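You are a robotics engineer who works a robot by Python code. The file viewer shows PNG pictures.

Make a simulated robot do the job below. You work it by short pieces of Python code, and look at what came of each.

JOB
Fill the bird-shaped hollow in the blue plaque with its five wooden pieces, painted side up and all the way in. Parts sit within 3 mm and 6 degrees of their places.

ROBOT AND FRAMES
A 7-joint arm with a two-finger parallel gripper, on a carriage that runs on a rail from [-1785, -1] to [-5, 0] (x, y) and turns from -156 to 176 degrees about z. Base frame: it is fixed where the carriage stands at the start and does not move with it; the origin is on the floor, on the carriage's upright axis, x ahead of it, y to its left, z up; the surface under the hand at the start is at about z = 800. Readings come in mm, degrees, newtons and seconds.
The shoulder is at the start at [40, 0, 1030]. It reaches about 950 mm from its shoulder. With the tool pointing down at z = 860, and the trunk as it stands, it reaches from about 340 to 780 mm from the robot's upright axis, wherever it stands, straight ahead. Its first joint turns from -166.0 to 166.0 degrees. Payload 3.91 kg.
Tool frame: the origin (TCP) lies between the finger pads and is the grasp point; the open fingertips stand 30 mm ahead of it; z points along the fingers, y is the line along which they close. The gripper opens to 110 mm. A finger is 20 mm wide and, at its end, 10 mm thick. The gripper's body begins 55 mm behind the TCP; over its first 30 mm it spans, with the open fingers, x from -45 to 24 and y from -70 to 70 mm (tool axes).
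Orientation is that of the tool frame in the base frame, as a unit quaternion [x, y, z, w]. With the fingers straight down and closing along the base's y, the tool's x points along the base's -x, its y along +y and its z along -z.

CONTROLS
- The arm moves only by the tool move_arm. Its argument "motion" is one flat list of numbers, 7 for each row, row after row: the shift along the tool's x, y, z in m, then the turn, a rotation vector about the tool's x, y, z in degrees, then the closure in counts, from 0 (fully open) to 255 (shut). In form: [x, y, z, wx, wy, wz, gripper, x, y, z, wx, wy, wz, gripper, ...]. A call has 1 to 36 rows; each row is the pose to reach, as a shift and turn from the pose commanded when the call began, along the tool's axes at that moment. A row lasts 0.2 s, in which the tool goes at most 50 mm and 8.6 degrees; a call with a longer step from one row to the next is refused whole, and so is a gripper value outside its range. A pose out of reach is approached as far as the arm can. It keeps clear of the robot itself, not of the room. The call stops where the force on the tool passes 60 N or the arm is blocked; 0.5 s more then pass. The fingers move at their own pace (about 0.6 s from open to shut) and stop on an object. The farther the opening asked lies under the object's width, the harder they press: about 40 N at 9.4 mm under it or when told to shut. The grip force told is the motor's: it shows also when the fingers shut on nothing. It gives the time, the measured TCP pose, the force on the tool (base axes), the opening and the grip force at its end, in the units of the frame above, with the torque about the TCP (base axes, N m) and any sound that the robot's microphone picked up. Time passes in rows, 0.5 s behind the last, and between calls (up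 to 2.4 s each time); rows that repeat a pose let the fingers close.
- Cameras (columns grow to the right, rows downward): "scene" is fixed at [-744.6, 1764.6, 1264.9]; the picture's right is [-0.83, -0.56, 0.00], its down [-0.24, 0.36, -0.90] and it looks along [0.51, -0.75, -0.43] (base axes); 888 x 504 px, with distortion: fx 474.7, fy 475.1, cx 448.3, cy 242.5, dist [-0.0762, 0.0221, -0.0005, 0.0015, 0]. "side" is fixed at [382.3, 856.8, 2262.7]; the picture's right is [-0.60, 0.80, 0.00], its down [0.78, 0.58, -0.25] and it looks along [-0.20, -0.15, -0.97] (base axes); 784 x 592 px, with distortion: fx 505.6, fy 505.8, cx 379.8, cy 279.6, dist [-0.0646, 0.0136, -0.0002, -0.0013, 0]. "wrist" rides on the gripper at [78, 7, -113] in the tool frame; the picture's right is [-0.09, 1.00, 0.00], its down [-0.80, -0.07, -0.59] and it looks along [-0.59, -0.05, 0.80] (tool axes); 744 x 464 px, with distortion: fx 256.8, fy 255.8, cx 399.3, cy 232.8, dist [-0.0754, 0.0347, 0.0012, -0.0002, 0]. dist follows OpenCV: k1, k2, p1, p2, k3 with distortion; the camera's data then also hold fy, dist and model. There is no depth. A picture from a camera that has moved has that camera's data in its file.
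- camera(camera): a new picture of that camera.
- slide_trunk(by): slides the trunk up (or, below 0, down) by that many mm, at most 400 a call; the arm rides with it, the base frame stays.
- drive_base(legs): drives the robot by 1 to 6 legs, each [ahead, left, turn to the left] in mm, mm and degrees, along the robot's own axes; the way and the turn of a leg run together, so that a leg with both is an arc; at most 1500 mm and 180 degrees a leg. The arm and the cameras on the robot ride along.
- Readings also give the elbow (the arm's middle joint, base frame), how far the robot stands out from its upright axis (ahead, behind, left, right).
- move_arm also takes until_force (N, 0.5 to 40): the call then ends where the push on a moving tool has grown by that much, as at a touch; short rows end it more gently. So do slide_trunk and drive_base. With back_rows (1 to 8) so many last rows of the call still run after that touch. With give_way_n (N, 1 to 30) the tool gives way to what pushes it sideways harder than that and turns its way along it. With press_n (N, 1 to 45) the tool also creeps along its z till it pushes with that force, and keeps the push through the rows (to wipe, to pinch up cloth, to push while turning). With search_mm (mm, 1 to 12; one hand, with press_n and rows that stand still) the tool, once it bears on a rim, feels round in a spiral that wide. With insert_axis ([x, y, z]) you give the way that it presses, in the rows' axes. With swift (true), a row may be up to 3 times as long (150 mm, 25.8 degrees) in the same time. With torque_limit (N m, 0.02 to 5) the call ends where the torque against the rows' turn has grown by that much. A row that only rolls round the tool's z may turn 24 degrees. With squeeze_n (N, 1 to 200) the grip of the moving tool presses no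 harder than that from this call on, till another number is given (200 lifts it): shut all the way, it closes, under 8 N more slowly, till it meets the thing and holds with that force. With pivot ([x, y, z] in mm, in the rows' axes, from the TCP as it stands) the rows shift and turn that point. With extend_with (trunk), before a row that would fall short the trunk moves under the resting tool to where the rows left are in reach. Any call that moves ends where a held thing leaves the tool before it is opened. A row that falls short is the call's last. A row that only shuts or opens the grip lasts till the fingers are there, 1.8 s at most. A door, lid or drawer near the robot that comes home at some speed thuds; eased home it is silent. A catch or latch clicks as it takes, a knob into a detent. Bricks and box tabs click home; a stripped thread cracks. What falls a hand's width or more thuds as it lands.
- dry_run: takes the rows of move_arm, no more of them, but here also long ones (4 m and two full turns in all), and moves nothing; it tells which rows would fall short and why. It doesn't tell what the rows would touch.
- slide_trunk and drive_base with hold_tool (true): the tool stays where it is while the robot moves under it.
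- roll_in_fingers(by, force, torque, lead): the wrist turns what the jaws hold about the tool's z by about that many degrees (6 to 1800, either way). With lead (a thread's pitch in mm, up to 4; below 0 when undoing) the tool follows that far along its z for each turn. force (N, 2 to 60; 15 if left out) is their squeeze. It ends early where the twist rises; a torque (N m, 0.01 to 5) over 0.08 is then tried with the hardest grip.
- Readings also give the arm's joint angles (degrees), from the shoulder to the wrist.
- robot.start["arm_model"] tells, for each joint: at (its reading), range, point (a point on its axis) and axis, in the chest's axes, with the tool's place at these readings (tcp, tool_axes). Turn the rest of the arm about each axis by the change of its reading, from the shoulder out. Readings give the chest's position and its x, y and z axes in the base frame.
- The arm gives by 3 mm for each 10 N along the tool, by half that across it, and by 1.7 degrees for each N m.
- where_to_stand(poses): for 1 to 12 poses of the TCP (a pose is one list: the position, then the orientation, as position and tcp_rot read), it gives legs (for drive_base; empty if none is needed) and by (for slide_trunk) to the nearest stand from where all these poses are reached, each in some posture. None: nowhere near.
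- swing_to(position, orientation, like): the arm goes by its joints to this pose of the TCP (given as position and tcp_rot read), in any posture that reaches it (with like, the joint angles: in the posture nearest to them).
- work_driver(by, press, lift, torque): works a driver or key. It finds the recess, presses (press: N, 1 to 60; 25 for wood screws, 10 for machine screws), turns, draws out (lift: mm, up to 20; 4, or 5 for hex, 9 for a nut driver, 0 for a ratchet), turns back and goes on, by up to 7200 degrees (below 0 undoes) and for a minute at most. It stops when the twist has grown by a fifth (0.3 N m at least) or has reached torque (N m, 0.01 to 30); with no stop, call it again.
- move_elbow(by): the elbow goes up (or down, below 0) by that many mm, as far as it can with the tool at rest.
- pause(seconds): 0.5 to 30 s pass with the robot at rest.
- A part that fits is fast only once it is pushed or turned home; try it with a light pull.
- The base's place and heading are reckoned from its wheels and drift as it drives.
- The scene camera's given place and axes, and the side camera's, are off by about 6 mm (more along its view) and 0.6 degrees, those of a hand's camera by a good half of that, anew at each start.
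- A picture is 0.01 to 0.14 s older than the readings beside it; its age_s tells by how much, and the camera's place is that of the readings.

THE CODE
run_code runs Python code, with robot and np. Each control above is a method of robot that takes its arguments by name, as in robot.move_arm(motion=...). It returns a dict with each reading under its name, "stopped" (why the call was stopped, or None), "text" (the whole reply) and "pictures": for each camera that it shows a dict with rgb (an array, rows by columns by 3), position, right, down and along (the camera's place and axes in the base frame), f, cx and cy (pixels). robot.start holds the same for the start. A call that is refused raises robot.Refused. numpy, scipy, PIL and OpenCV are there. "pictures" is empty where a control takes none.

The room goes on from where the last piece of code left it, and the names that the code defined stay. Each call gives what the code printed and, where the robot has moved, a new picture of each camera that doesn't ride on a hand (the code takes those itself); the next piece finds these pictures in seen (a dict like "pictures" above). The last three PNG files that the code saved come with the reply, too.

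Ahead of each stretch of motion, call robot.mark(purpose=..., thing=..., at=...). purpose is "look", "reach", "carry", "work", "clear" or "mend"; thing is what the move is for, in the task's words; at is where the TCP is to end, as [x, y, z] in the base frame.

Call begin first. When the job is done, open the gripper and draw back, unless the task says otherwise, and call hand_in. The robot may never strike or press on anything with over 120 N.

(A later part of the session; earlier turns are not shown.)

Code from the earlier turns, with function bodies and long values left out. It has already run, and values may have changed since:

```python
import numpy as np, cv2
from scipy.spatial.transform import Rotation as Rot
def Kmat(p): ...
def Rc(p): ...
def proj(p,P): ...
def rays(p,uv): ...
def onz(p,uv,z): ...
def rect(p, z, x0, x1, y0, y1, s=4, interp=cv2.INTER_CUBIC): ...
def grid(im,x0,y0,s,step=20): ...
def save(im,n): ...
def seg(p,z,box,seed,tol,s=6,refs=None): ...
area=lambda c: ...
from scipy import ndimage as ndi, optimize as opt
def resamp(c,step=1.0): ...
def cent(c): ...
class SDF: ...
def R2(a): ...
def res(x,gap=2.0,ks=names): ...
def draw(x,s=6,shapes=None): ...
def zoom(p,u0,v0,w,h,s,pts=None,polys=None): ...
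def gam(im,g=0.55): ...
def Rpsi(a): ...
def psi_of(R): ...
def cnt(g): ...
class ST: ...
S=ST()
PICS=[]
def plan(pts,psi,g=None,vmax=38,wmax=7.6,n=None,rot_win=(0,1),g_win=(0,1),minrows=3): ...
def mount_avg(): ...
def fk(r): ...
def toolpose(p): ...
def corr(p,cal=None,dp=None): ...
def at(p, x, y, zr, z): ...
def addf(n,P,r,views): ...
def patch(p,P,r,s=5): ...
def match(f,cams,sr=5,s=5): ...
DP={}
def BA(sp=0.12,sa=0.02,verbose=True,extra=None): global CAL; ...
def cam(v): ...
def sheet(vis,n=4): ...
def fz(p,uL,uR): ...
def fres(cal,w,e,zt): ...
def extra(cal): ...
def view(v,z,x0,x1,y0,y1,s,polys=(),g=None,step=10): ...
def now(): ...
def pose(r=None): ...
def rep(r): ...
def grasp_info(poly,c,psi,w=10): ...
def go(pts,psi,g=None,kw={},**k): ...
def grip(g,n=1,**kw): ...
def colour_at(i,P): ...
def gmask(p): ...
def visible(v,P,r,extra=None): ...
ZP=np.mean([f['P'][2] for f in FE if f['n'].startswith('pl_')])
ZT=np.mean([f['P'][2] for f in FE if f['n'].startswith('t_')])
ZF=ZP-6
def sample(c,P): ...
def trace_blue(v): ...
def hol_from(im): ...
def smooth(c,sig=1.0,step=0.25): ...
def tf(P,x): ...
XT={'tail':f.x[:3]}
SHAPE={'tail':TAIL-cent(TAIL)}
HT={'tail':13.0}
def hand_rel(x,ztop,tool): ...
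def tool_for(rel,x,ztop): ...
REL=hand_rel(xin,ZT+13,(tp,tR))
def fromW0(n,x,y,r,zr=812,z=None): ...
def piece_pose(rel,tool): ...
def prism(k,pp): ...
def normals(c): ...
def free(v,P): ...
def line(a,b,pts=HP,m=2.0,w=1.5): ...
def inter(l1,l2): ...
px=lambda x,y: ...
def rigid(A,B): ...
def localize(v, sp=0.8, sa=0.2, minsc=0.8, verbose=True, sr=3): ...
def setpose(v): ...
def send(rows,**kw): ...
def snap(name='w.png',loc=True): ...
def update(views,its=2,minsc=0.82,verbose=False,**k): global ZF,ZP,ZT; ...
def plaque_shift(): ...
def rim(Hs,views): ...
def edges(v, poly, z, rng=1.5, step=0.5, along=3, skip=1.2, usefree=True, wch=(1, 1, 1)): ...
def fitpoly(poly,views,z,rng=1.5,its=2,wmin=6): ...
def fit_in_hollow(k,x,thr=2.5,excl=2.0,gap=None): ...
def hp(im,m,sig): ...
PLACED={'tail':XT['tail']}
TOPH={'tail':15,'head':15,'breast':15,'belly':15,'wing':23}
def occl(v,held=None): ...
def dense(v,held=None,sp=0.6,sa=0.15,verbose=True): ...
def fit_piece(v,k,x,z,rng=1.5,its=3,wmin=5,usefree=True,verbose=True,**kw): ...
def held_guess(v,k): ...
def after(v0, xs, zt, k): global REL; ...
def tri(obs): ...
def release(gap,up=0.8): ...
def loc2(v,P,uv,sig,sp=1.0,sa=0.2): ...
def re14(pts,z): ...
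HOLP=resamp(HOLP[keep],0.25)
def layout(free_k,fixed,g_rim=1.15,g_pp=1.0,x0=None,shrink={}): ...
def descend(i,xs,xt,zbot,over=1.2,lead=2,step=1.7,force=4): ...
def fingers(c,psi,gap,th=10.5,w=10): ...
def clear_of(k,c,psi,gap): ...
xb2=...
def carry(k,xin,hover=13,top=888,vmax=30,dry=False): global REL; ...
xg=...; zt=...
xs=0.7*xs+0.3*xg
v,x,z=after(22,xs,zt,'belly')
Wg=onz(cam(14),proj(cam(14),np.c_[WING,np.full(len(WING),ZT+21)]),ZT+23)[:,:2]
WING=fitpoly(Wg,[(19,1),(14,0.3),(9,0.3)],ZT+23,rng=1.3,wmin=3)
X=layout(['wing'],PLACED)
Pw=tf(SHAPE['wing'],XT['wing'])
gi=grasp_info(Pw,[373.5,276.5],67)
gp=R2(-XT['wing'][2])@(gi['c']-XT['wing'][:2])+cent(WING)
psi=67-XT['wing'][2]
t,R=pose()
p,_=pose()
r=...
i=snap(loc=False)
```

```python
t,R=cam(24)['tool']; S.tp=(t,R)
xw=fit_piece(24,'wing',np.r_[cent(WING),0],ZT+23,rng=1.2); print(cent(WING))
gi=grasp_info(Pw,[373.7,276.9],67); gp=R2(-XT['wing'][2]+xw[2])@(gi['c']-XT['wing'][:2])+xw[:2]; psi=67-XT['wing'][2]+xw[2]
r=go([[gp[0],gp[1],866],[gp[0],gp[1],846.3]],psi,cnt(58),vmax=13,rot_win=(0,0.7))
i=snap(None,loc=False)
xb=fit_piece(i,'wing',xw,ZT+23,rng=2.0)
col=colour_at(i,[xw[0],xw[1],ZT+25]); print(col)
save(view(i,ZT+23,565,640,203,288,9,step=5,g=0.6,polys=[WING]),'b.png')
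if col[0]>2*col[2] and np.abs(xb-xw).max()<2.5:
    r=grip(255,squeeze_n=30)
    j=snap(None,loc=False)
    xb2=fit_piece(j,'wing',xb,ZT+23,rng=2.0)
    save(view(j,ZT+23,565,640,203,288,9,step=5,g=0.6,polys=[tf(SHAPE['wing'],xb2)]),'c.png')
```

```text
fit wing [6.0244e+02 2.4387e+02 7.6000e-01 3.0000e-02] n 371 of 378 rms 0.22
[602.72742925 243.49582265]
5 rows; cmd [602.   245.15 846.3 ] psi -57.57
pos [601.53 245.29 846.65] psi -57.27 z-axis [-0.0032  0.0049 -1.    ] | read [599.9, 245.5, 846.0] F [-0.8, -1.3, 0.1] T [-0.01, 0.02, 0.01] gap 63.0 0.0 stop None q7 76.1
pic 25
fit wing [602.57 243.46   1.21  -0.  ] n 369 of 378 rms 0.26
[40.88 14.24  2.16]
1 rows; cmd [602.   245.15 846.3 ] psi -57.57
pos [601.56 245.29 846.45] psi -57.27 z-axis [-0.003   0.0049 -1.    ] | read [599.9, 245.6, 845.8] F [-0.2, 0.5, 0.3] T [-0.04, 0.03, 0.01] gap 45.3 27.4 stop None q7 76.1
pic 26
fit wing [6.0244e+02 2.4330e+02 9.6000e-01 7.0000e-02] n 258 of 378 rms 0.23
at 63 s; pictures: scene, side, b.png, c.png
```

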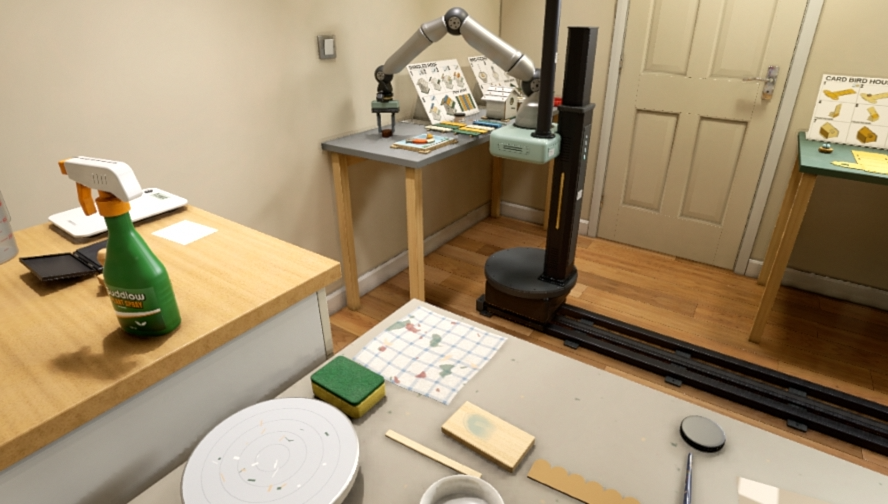

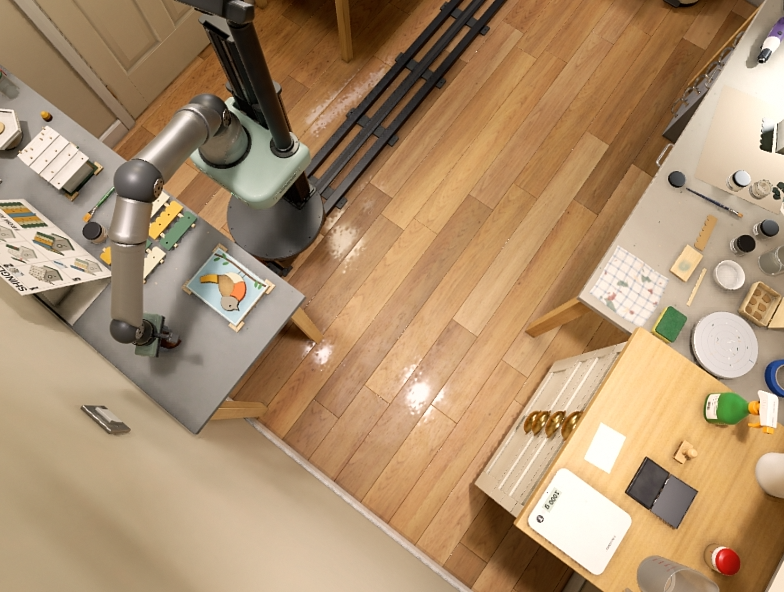

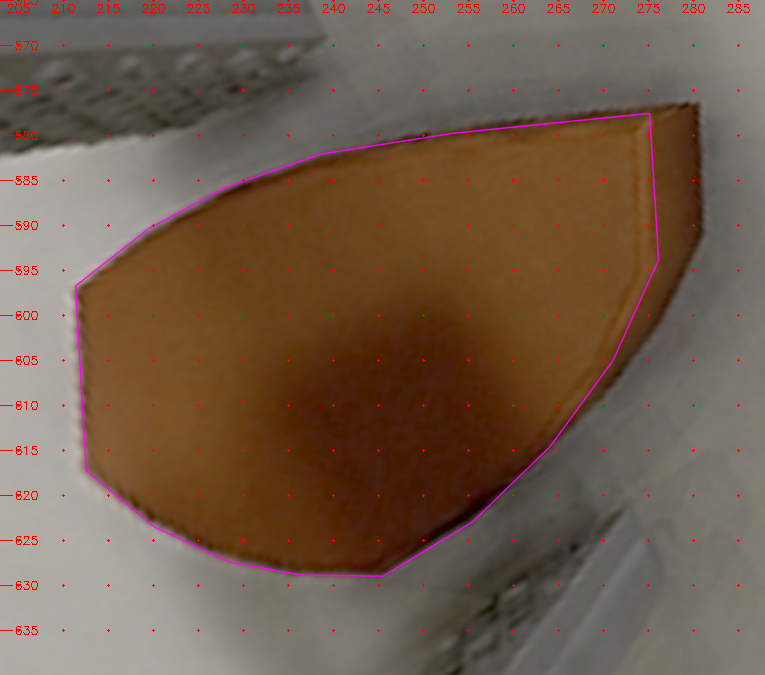

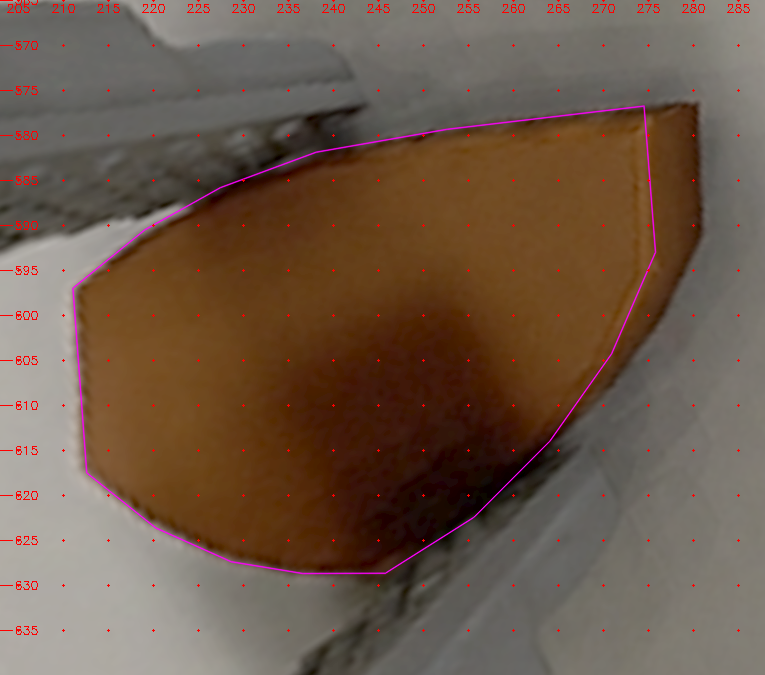

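```python
r=carry('wing',xb2,hover=23,top=912,vmax=34)
if r:
    i=snap(loc=False)
    xg,zt=held_guess(i,'wing'); im=dense(i,('wing',xg,zt-23),sp=1.0); xg,zt=held_guess(i,'wing'); print(xg,zt,'target',XT['wing'])
    xs=fit_piece(i,'wing',xg,zt,rng=1.5)
    save(view(i,zt,340,412,228,320,12,g=0.6,step=5,polys=[tf(SHAPE['wing'],xs)]),'a.png')
    save(view(i,ZF+13,315,440,190,370,8,step=5,polys=[tf(SHAPE[k],PLACED[k]) for k in('tail','belly','head')]+[np.c_[tf(SHAPE['breast'],PLACED['breast']),np.full(len(SHAPE['breast']),ZF+17)]]),'b.png')
```

```text
place tool [372.82 276.76 858.18] 66.79766754348246
every row is in reach 25
25 rows; cmd [372.82 276.76 881.18] psi 66.80
pos [371.06 274.56 882.42] psi 67.08 z-axis [ 6.0e-04  1.4e-03 -1.0e+00] | read [372.2, 274.3, 880.9] F [0.3, 0.2, -0.6] T [-0.01, -0.01, 0.01] gap 45.3 27.6 stop None q7 -11.7
pic 27
dense 27 n 13430 tool [371.64 275.46 881.92] tip [371.71 275.59 851.92] psi 67.00 [ 0.0025  0.0043 -1.    ] seen-cmd [-1.18 -1.3   0.75  0.25 -0.14  0.2 ] sd [0.04 0.06 0.06 0.05 0.03 0.01] res 0.027
[372.9713968  276.96465289 125.52656137] 858.6027699348509 target [374.09426057 278.16360322 125.32691097]
fit wing [ 3.7333e+02  2.7750e+02  1.2506e+02 -3.0000e-01] n 249 of 378 rms 0.37
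at 68 s; pictures: scene, side, w.png, a.png, b.png
```

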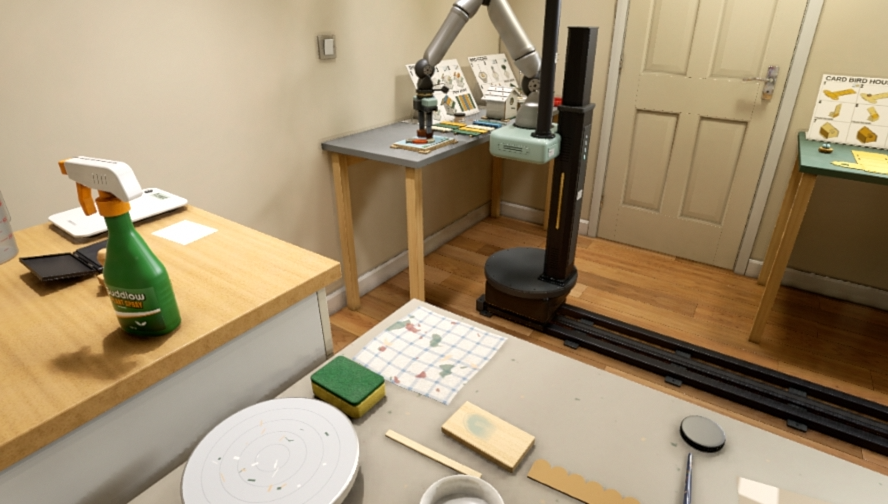

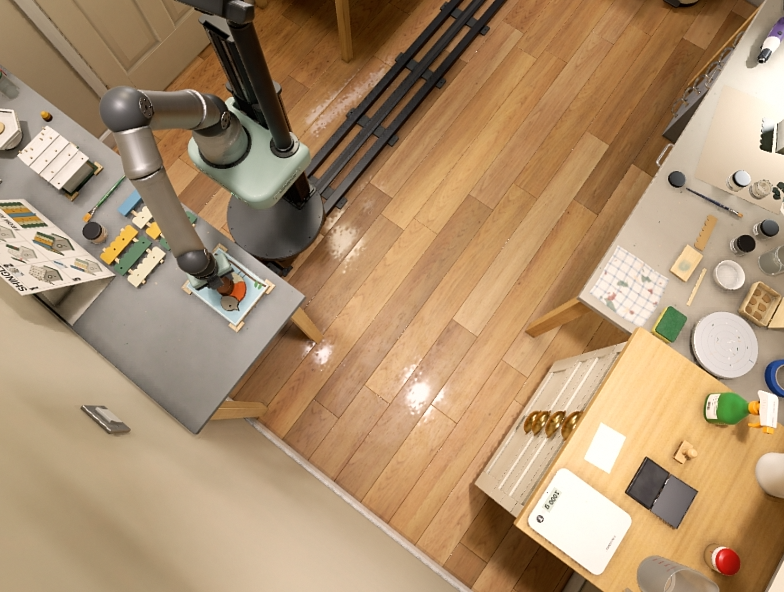

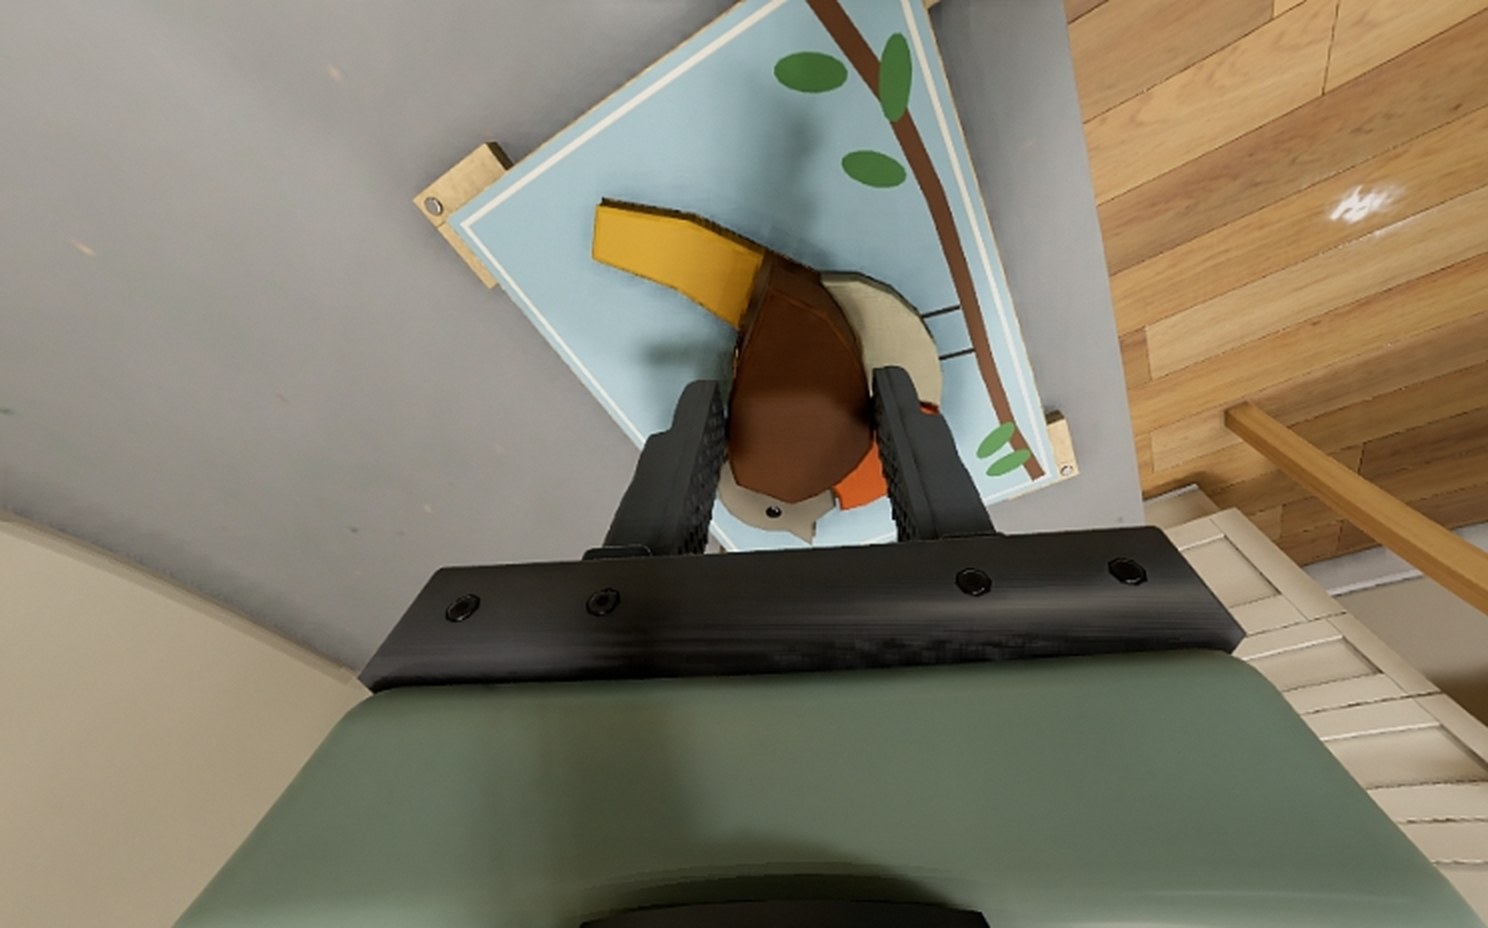

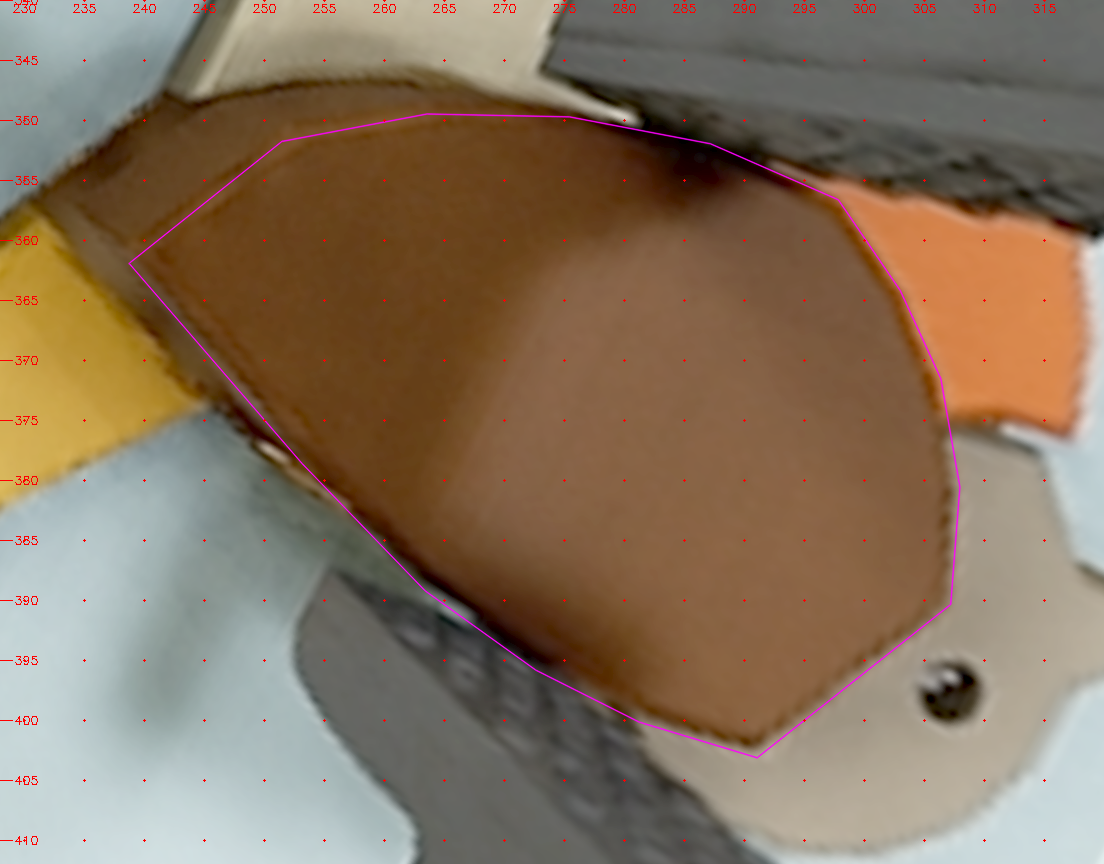

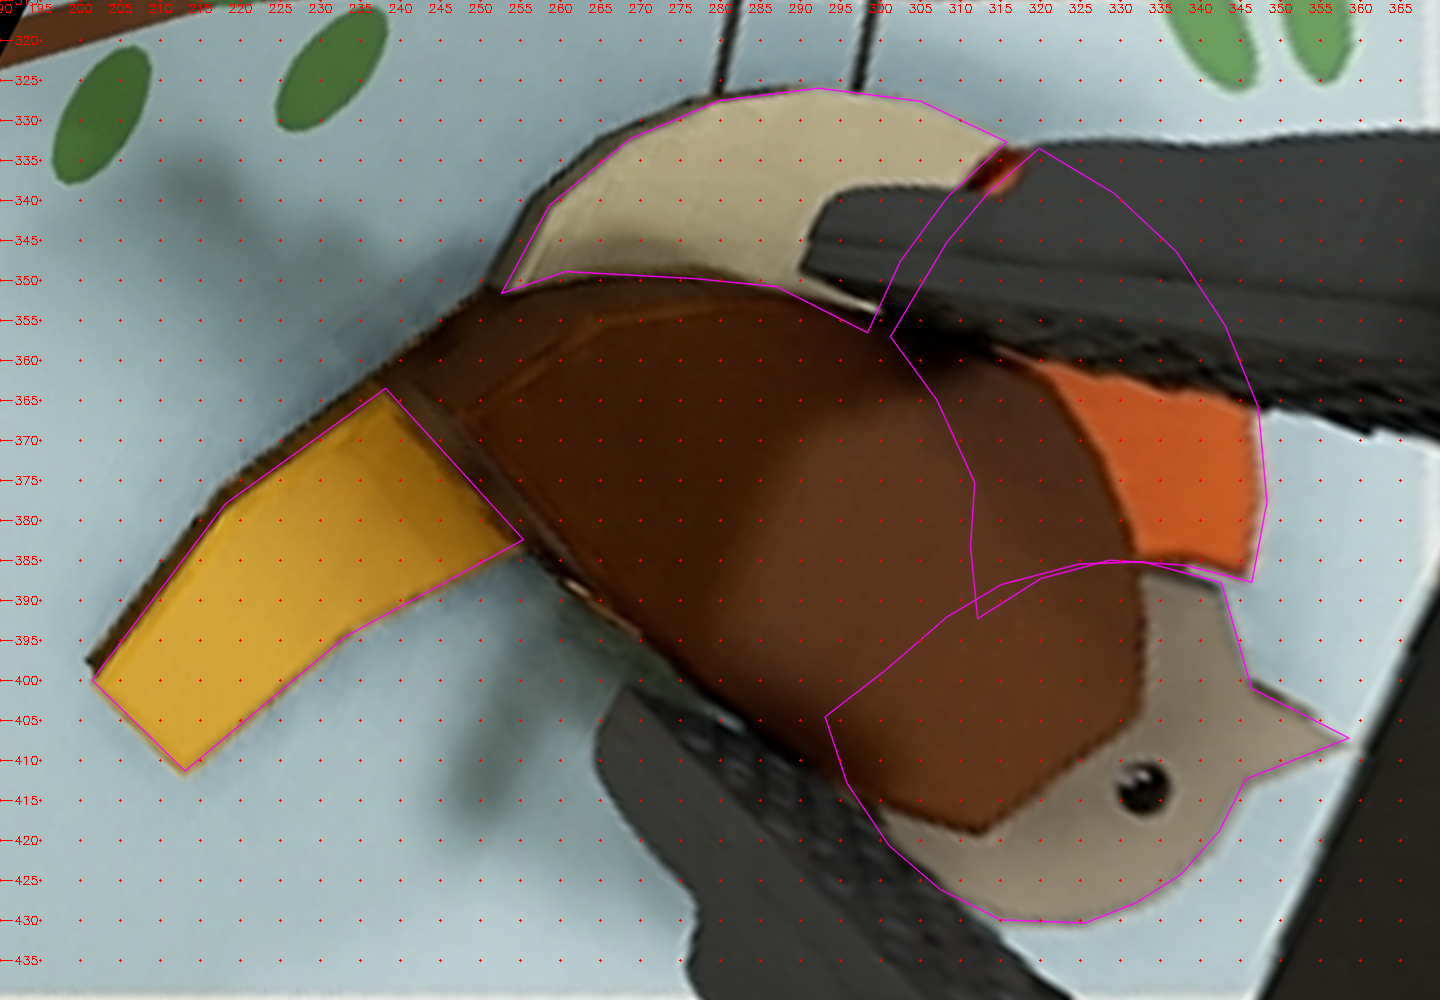

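```python
xs=0.35*xs+0.65*xg; print(xs)
XT['wing']=np.array([374.15,278.15,125.3])
r=descend(27,xs,XT['wing'],zt-23,over=1.5,step=1.6)
print(r['text'][:300])
v,x,z=after(27,xs,zt,'wing')
save(view(v,z,340,412,228,320,12,g=0.6,step=5,polys=[tf(SHAPE['wing'],XT['wing'])]),'a.png')
```

```text
[373.0975206  277.15264451 125.36232561]
shift [1.05 1.  ] turn -0.06 dz -25.26
16 rows; cmd [372.69 276.45 856.67] psi 66.93
pos [371.97 276.59 873.78] psi 66.98 z-axis [-5.0e-04  1.4e-03 -1.0e+00] | read [371.9, 277.7, 874.4] F [0.1, 0.0, 0.2] T [0.0, 0.0, 0.01] gap 45.3 27.6 stop stopped in row 7: the force on the tool changed by as much as was asked; the commanded pose now lies on the row's line, as far along as the tool got q7 -11.0
clock: 70.1
position: [371.9, 277.7, 874.4]
tcp_rot: [-0.552, 0.834, 0.001, 0.001]
contact_force: [0.1, 0.0, 0.2]
ft_torque: [0.0, 0.0, 0.01]
finger_gap: 45.3
finger_force: 27.6
joint angles: [-20.2, 27.6, 23.2, 120.2, -18.2, 35.4, -11.0]
elbow: [230.9, 81.2, 1351.0]
joints allow a turn about the to
pic 28
dense 28 n 12955 tool [374.94 283.55 859.92] tip [372.78 280.35 830.17] psi 68.07 [-0.0722 -0.107  -0.9916] seen-cmd [ 2.25  7.1   1.75 -6.35  4.35  1.13] sd [0.08 0.08 0.09 0.07 0.09 0.02] res 0.087
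fit wing [373.95 281.82 127.14  -0.53] n 205 of 378 rms 0.38
by hand [374.62 282.67 126.6 ] underside 813.51 floor 811.85 target [374.15 278.15 125.3 ]
at 70 s; pictures: scene, side, w.png, a.png
```

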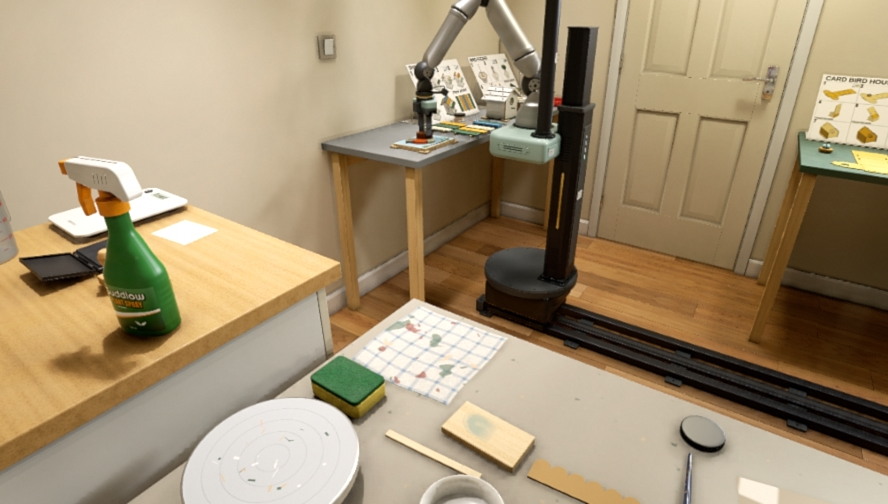

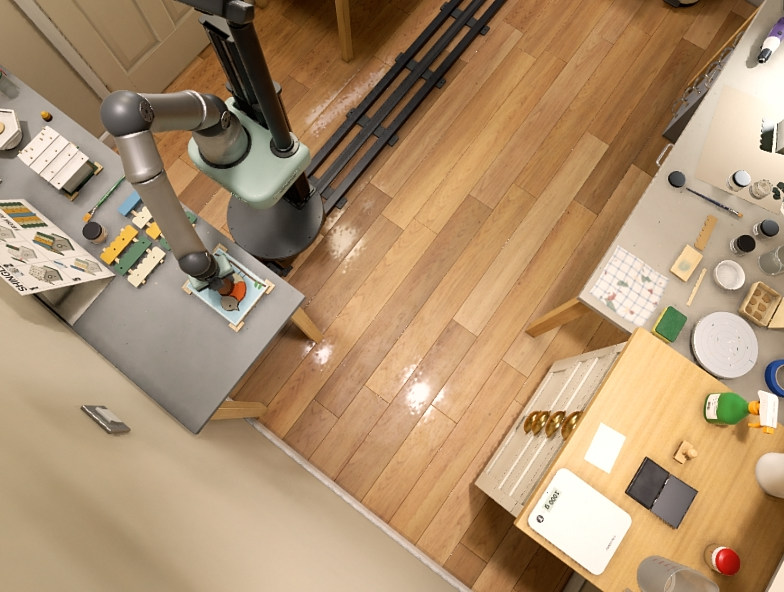

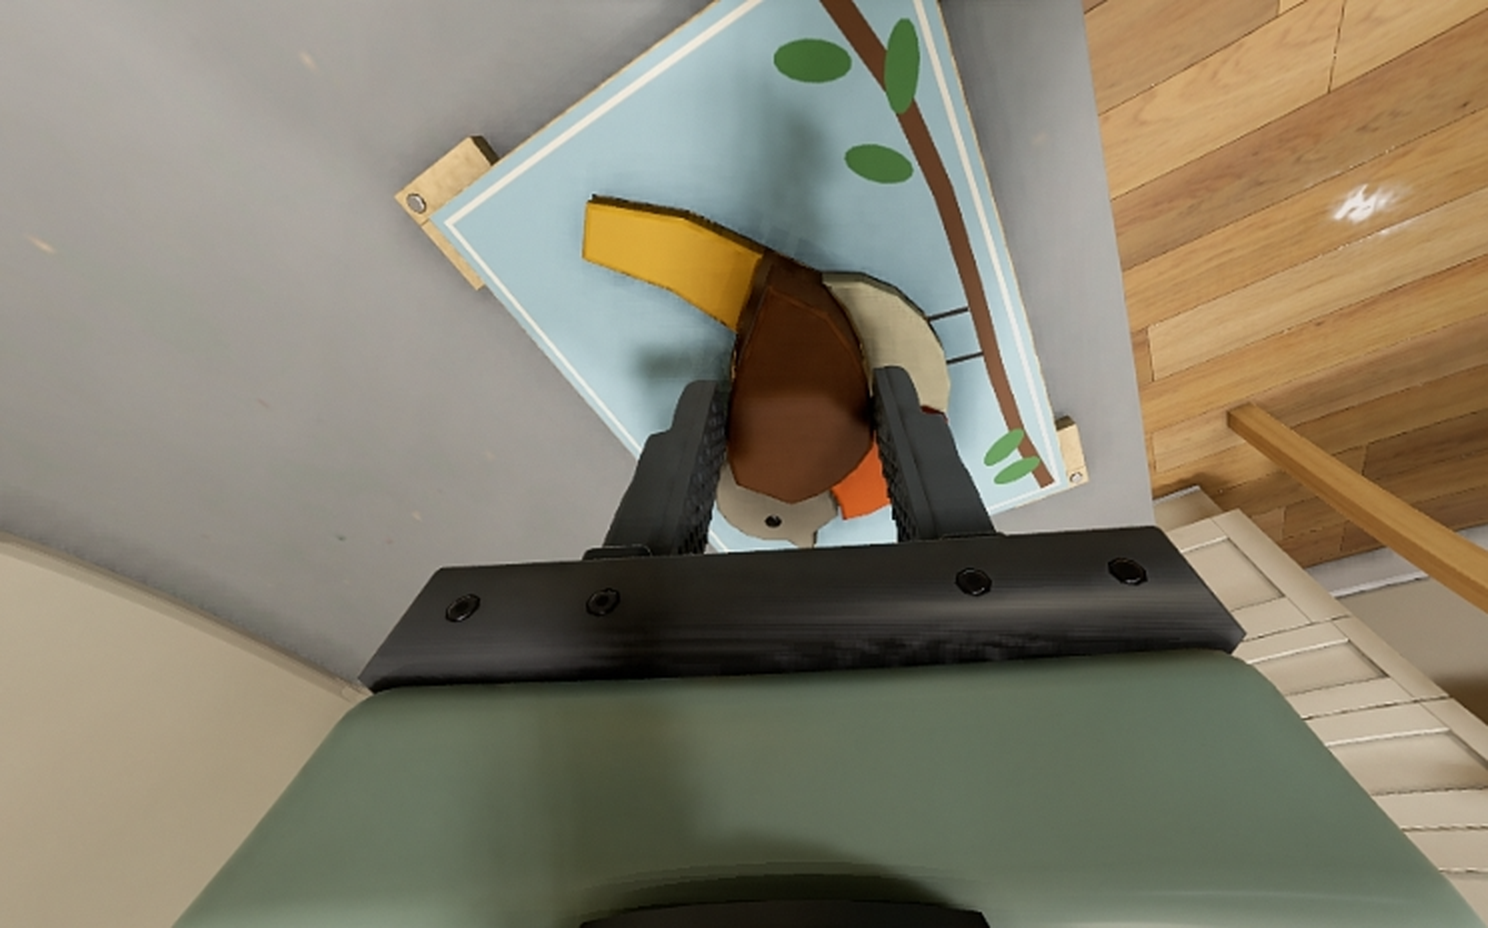

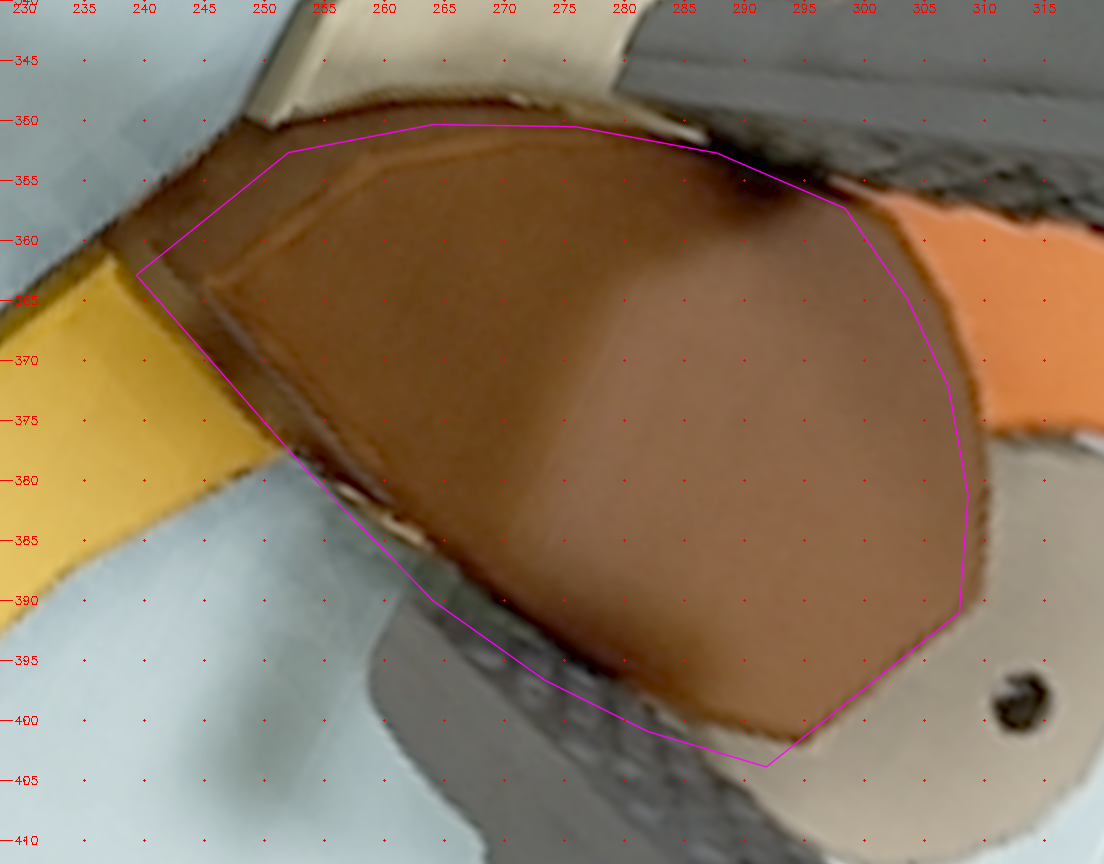

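```python
t27,R27=cam(27)['tool']
PICS[28]['cmd']=(np.array([372.69,276.45,873.9]),R27@Rot.from_rotvec(S.lastrows[3:6],degrees=True).as_matrix())
t0,R0=toolpose(PICS[28]); DP[28]=np.r_[PICS[28]['cmd'][0]-t0,Rot.from_matrix(PICS[28]['cmd'][1]@R0.T).as_rotvec(degrees=True)]
xg,z=held_guess(28,'wing'); dense(28,('wing',xg,z-23),sp=1.0); xg,z=held_guess(28,'wing'); setpose(28); print(xg,'underside over floor',z-23-ZF)
def bl(a,b): return np.stack([a[...,0],b[...,0],b[...,0]],-1)
A=gam(zoom(PICS[27],345,115,115,165,6),0.6); B=gam(zoom(PICS[28],345,115,115,165,6),0.6)
save(np.hstack([A,B]),'a.png')
A=rect(cam(27),ZF+14,315,440,190,370,8); B=rect(cam(28),ZF+14,315,440,190,370,8)
save(grid(bl(A,B),315,190,8,10),'b.png')
c=cam(28); Pw=tf(SHAPE['wing'],xg)
save(gam(zoom(c,345,115,115,165,8,polys=[proj(c,np.c_[Pw,np.full(len(Pw),zz)]) for zz in(z,z-23)]),0.5),'c.png')
```

```text
dense 28 n 13245 tool [372.79 277.27 873.83] tip [372.9  277.4  843.83] psi 66.99 [ 0.0036  0.0046 -1.    ] seen-cmd [ 0.1   0.82 -0.07  0.01 -0.06  0.06] sd [0.04 0.05 0.06 0.04 0.04 0.01] res 0.026
[374.27706208 278.9690506  125.35560347] underside over floor 15.667236355925752
at 70 s; pictures: a.png, b.png, c.png
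```

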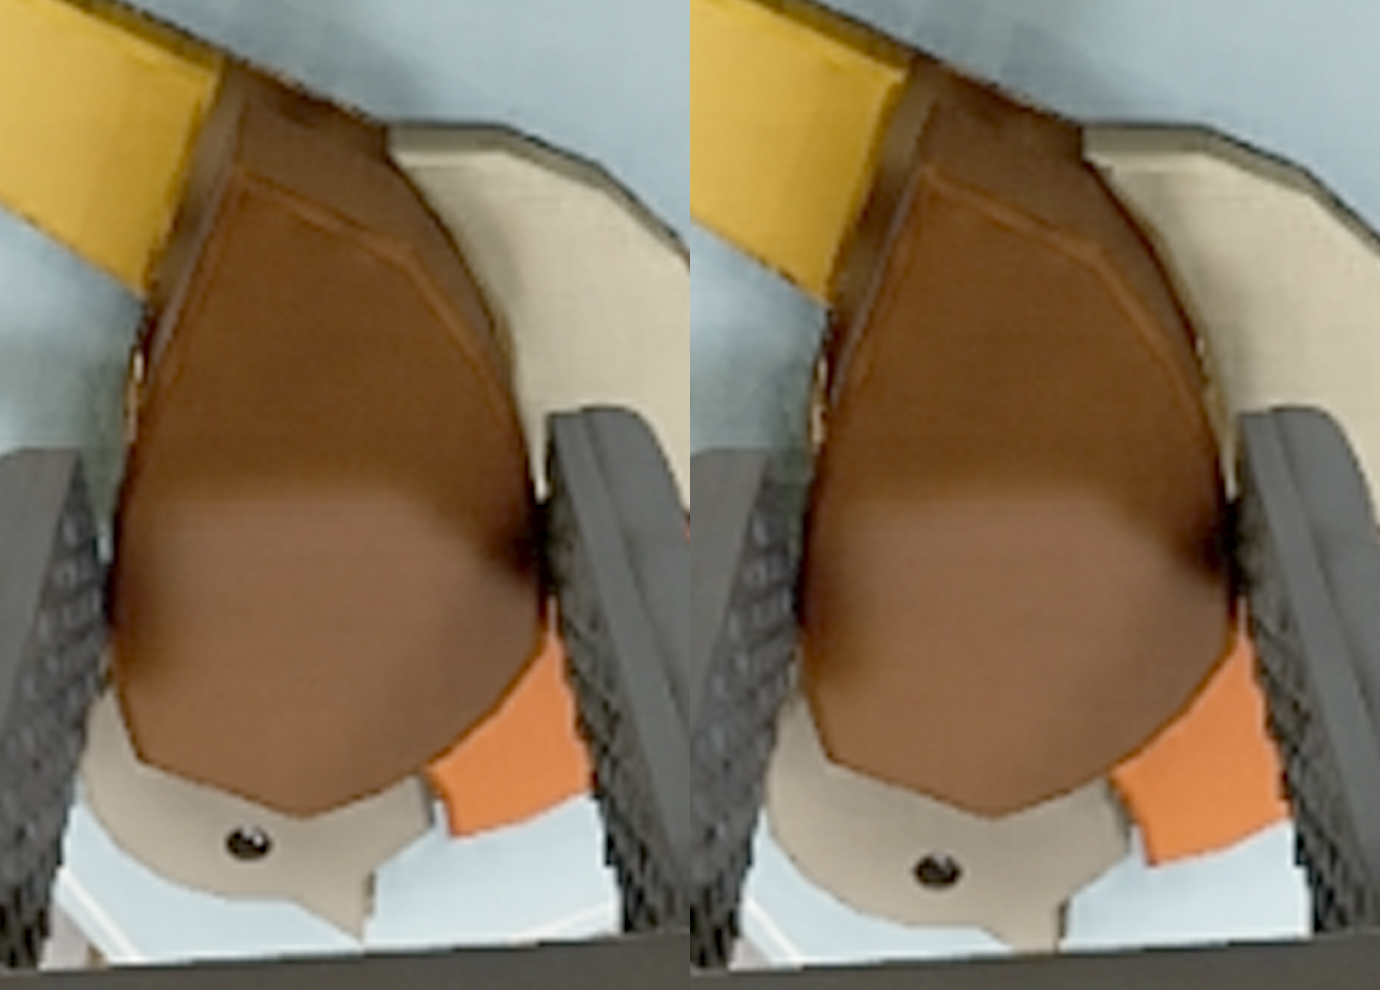

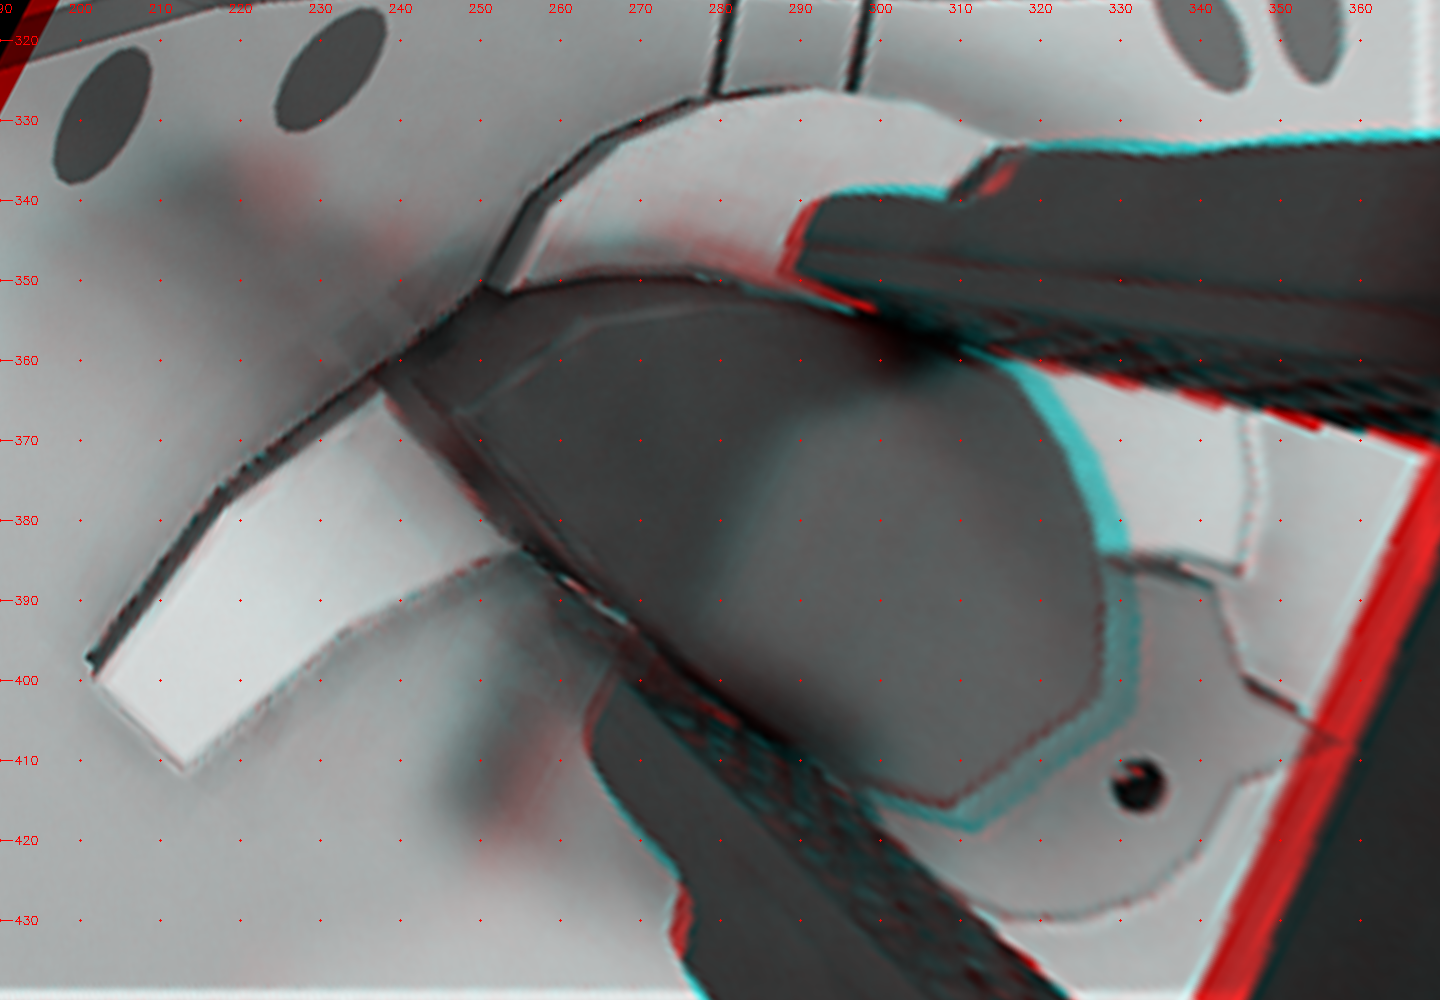

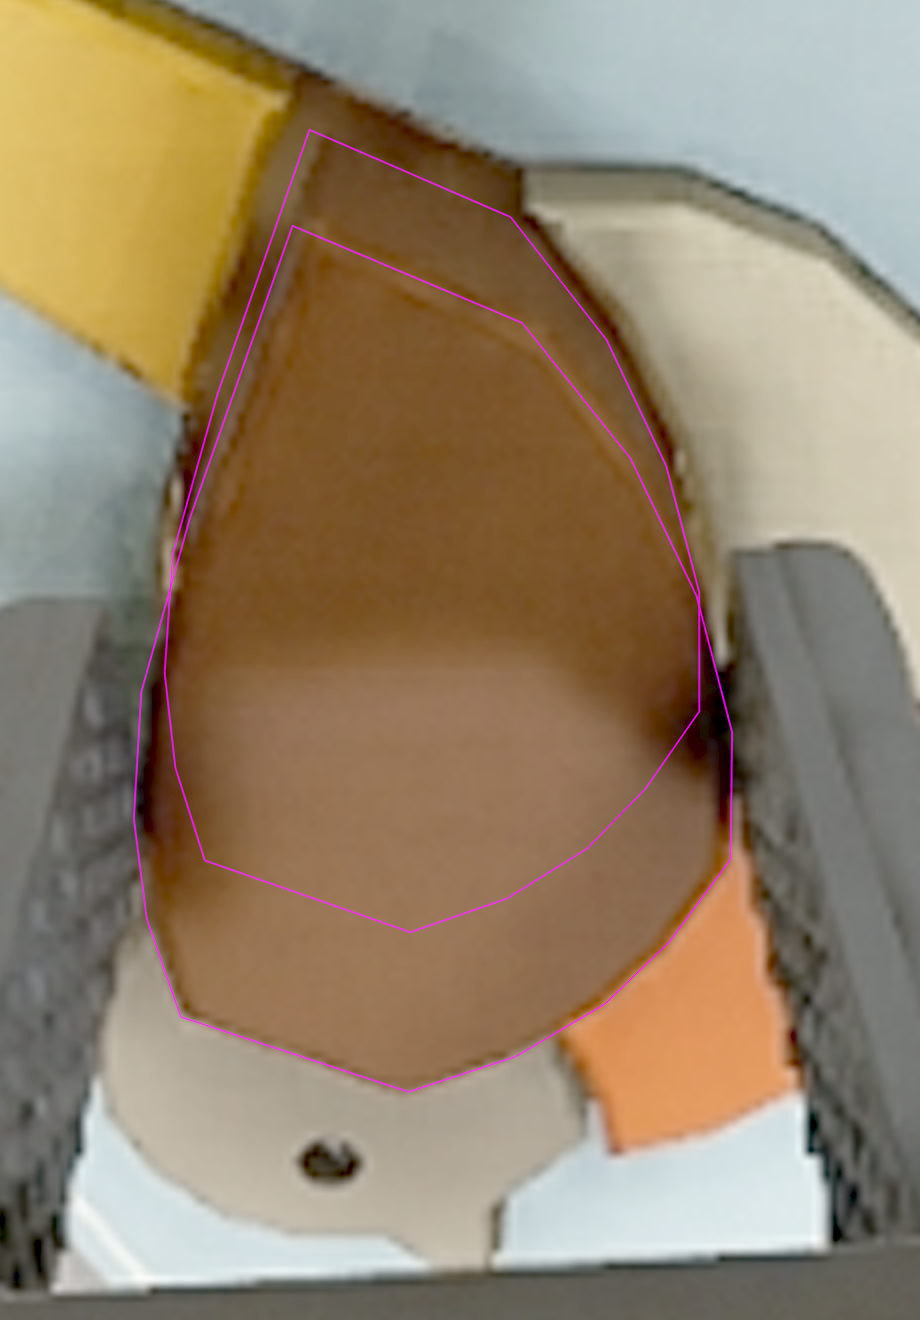

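```python
def sil_edges(v,k,x,zb,rng):
    c=cam(v); poly=tf(SHAPE[k],x); Q=resamp(poly,0.5); N=normals(Q)
    facing=((c['position'][:2]-Q)*N).sum(1)>0
    E,w,Q,N,o=edges(v,poly,lambda q: np.where(facing,zb,zb+HT[k]),rng)
    ch=np.abs(np.diff(np.r_[facing,facing[:1]].astype(int)))>0
    w=w*~ndi.binary_dilation(ch,iterations=5)
    return E,w,facing
def fit_sil(v,k,x,zb,rng=1.5,wmin=8):
    x=np.array(x,float); sd=SDF(SHAPE[k],10,8)
    for it in range(3):
        E,w,fc=sil_edges(v,k,x,zb,rng if it==0 else 1.0); m=w>wmin
        r=opt.least_squares(lambda y: (sd((E[m]-y[:2])@R2(y[2]))-y[3])*np.sqrt(np.minimum(w[m],25)/25),np.r_[x,0],loss='soft_l1',f_scale=0.15); x=r.x[:3]
    print('sil',v,k,np.round(r.x,2).tolist(),'n',m.sum(),'near',(m&fc).sum(),'rms',np.std(r.fun).round(2)); return x
for v in (19,24,25,26): xq=fit_sil(v,'wing',np.r_[cent(WING),0.3],ZT)
print(xb2)
c=cam(26); Pw=tf(SHAPE['wing'],xq)
A=gam(zoom(c,345,115,115,165,6,polys=[proj(c,np.c_[Pw,np.full(len(Pw),zz)]) for zz in(ZT+23,ZT)]),0.5)
REL=hand_rel(xq,ZT+23,cam(26)['tool'])
xg,z=held_guess(28,'wing'); print('now',xg,z-23-ZF,'target',XT['wing'])
c=cam(28); top,bot=prism('wing',piece_pose(REL,c['tool']))
B=gam(zoom(c,345,115,115,165,6,polys=[proj(c,top),proj(c,bot)]),0.5)
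save(np.hstack([A,B]),'a.png')
# what the gap looks like, from the pictures of the placed pieces
save(np.hstack([view(23,ZF+17,345,410,280,325,11,step=5,g=0.7,polys=[tf(SHAPE['breast'],PLACED['breast']),tf(SHAPE['wing'],xg)]),view(22,ZF+17,345,410,280,325,11,step=5,g=0.7,polys=[tf(SHAPE['wing'],XT['wing'])]),view(22,ZF+13,345,410,280,320,11,step=5,g=0.7,polys=[tf(SHAPE['wing'],XT['wing'])])]),'b.png')
```

```text
sil 19 wing [602.76, 243.58, -0.05, -0.05] n 173 near 30 rms 0.16
sil 24 wing [602.59, 243.79, -0.06, -0.05] n 356 near 165 rms 0.17
sil 25 wing [602.91, 243.26, -0.29, -0.19] n 356 near 145 rms 0.16
sil 26 wing [602.82, 243.12, -0.46, -0.18] n 268 near 145 rms 0.2
[602.43849856 243.30079397   0.9592141 ]
now [374.07682296 279.19907196 124.10456057] 15.66869737441607 target [374.15 278.15 125.3 ]
at 70 s; pictures: a.png, b.png
```

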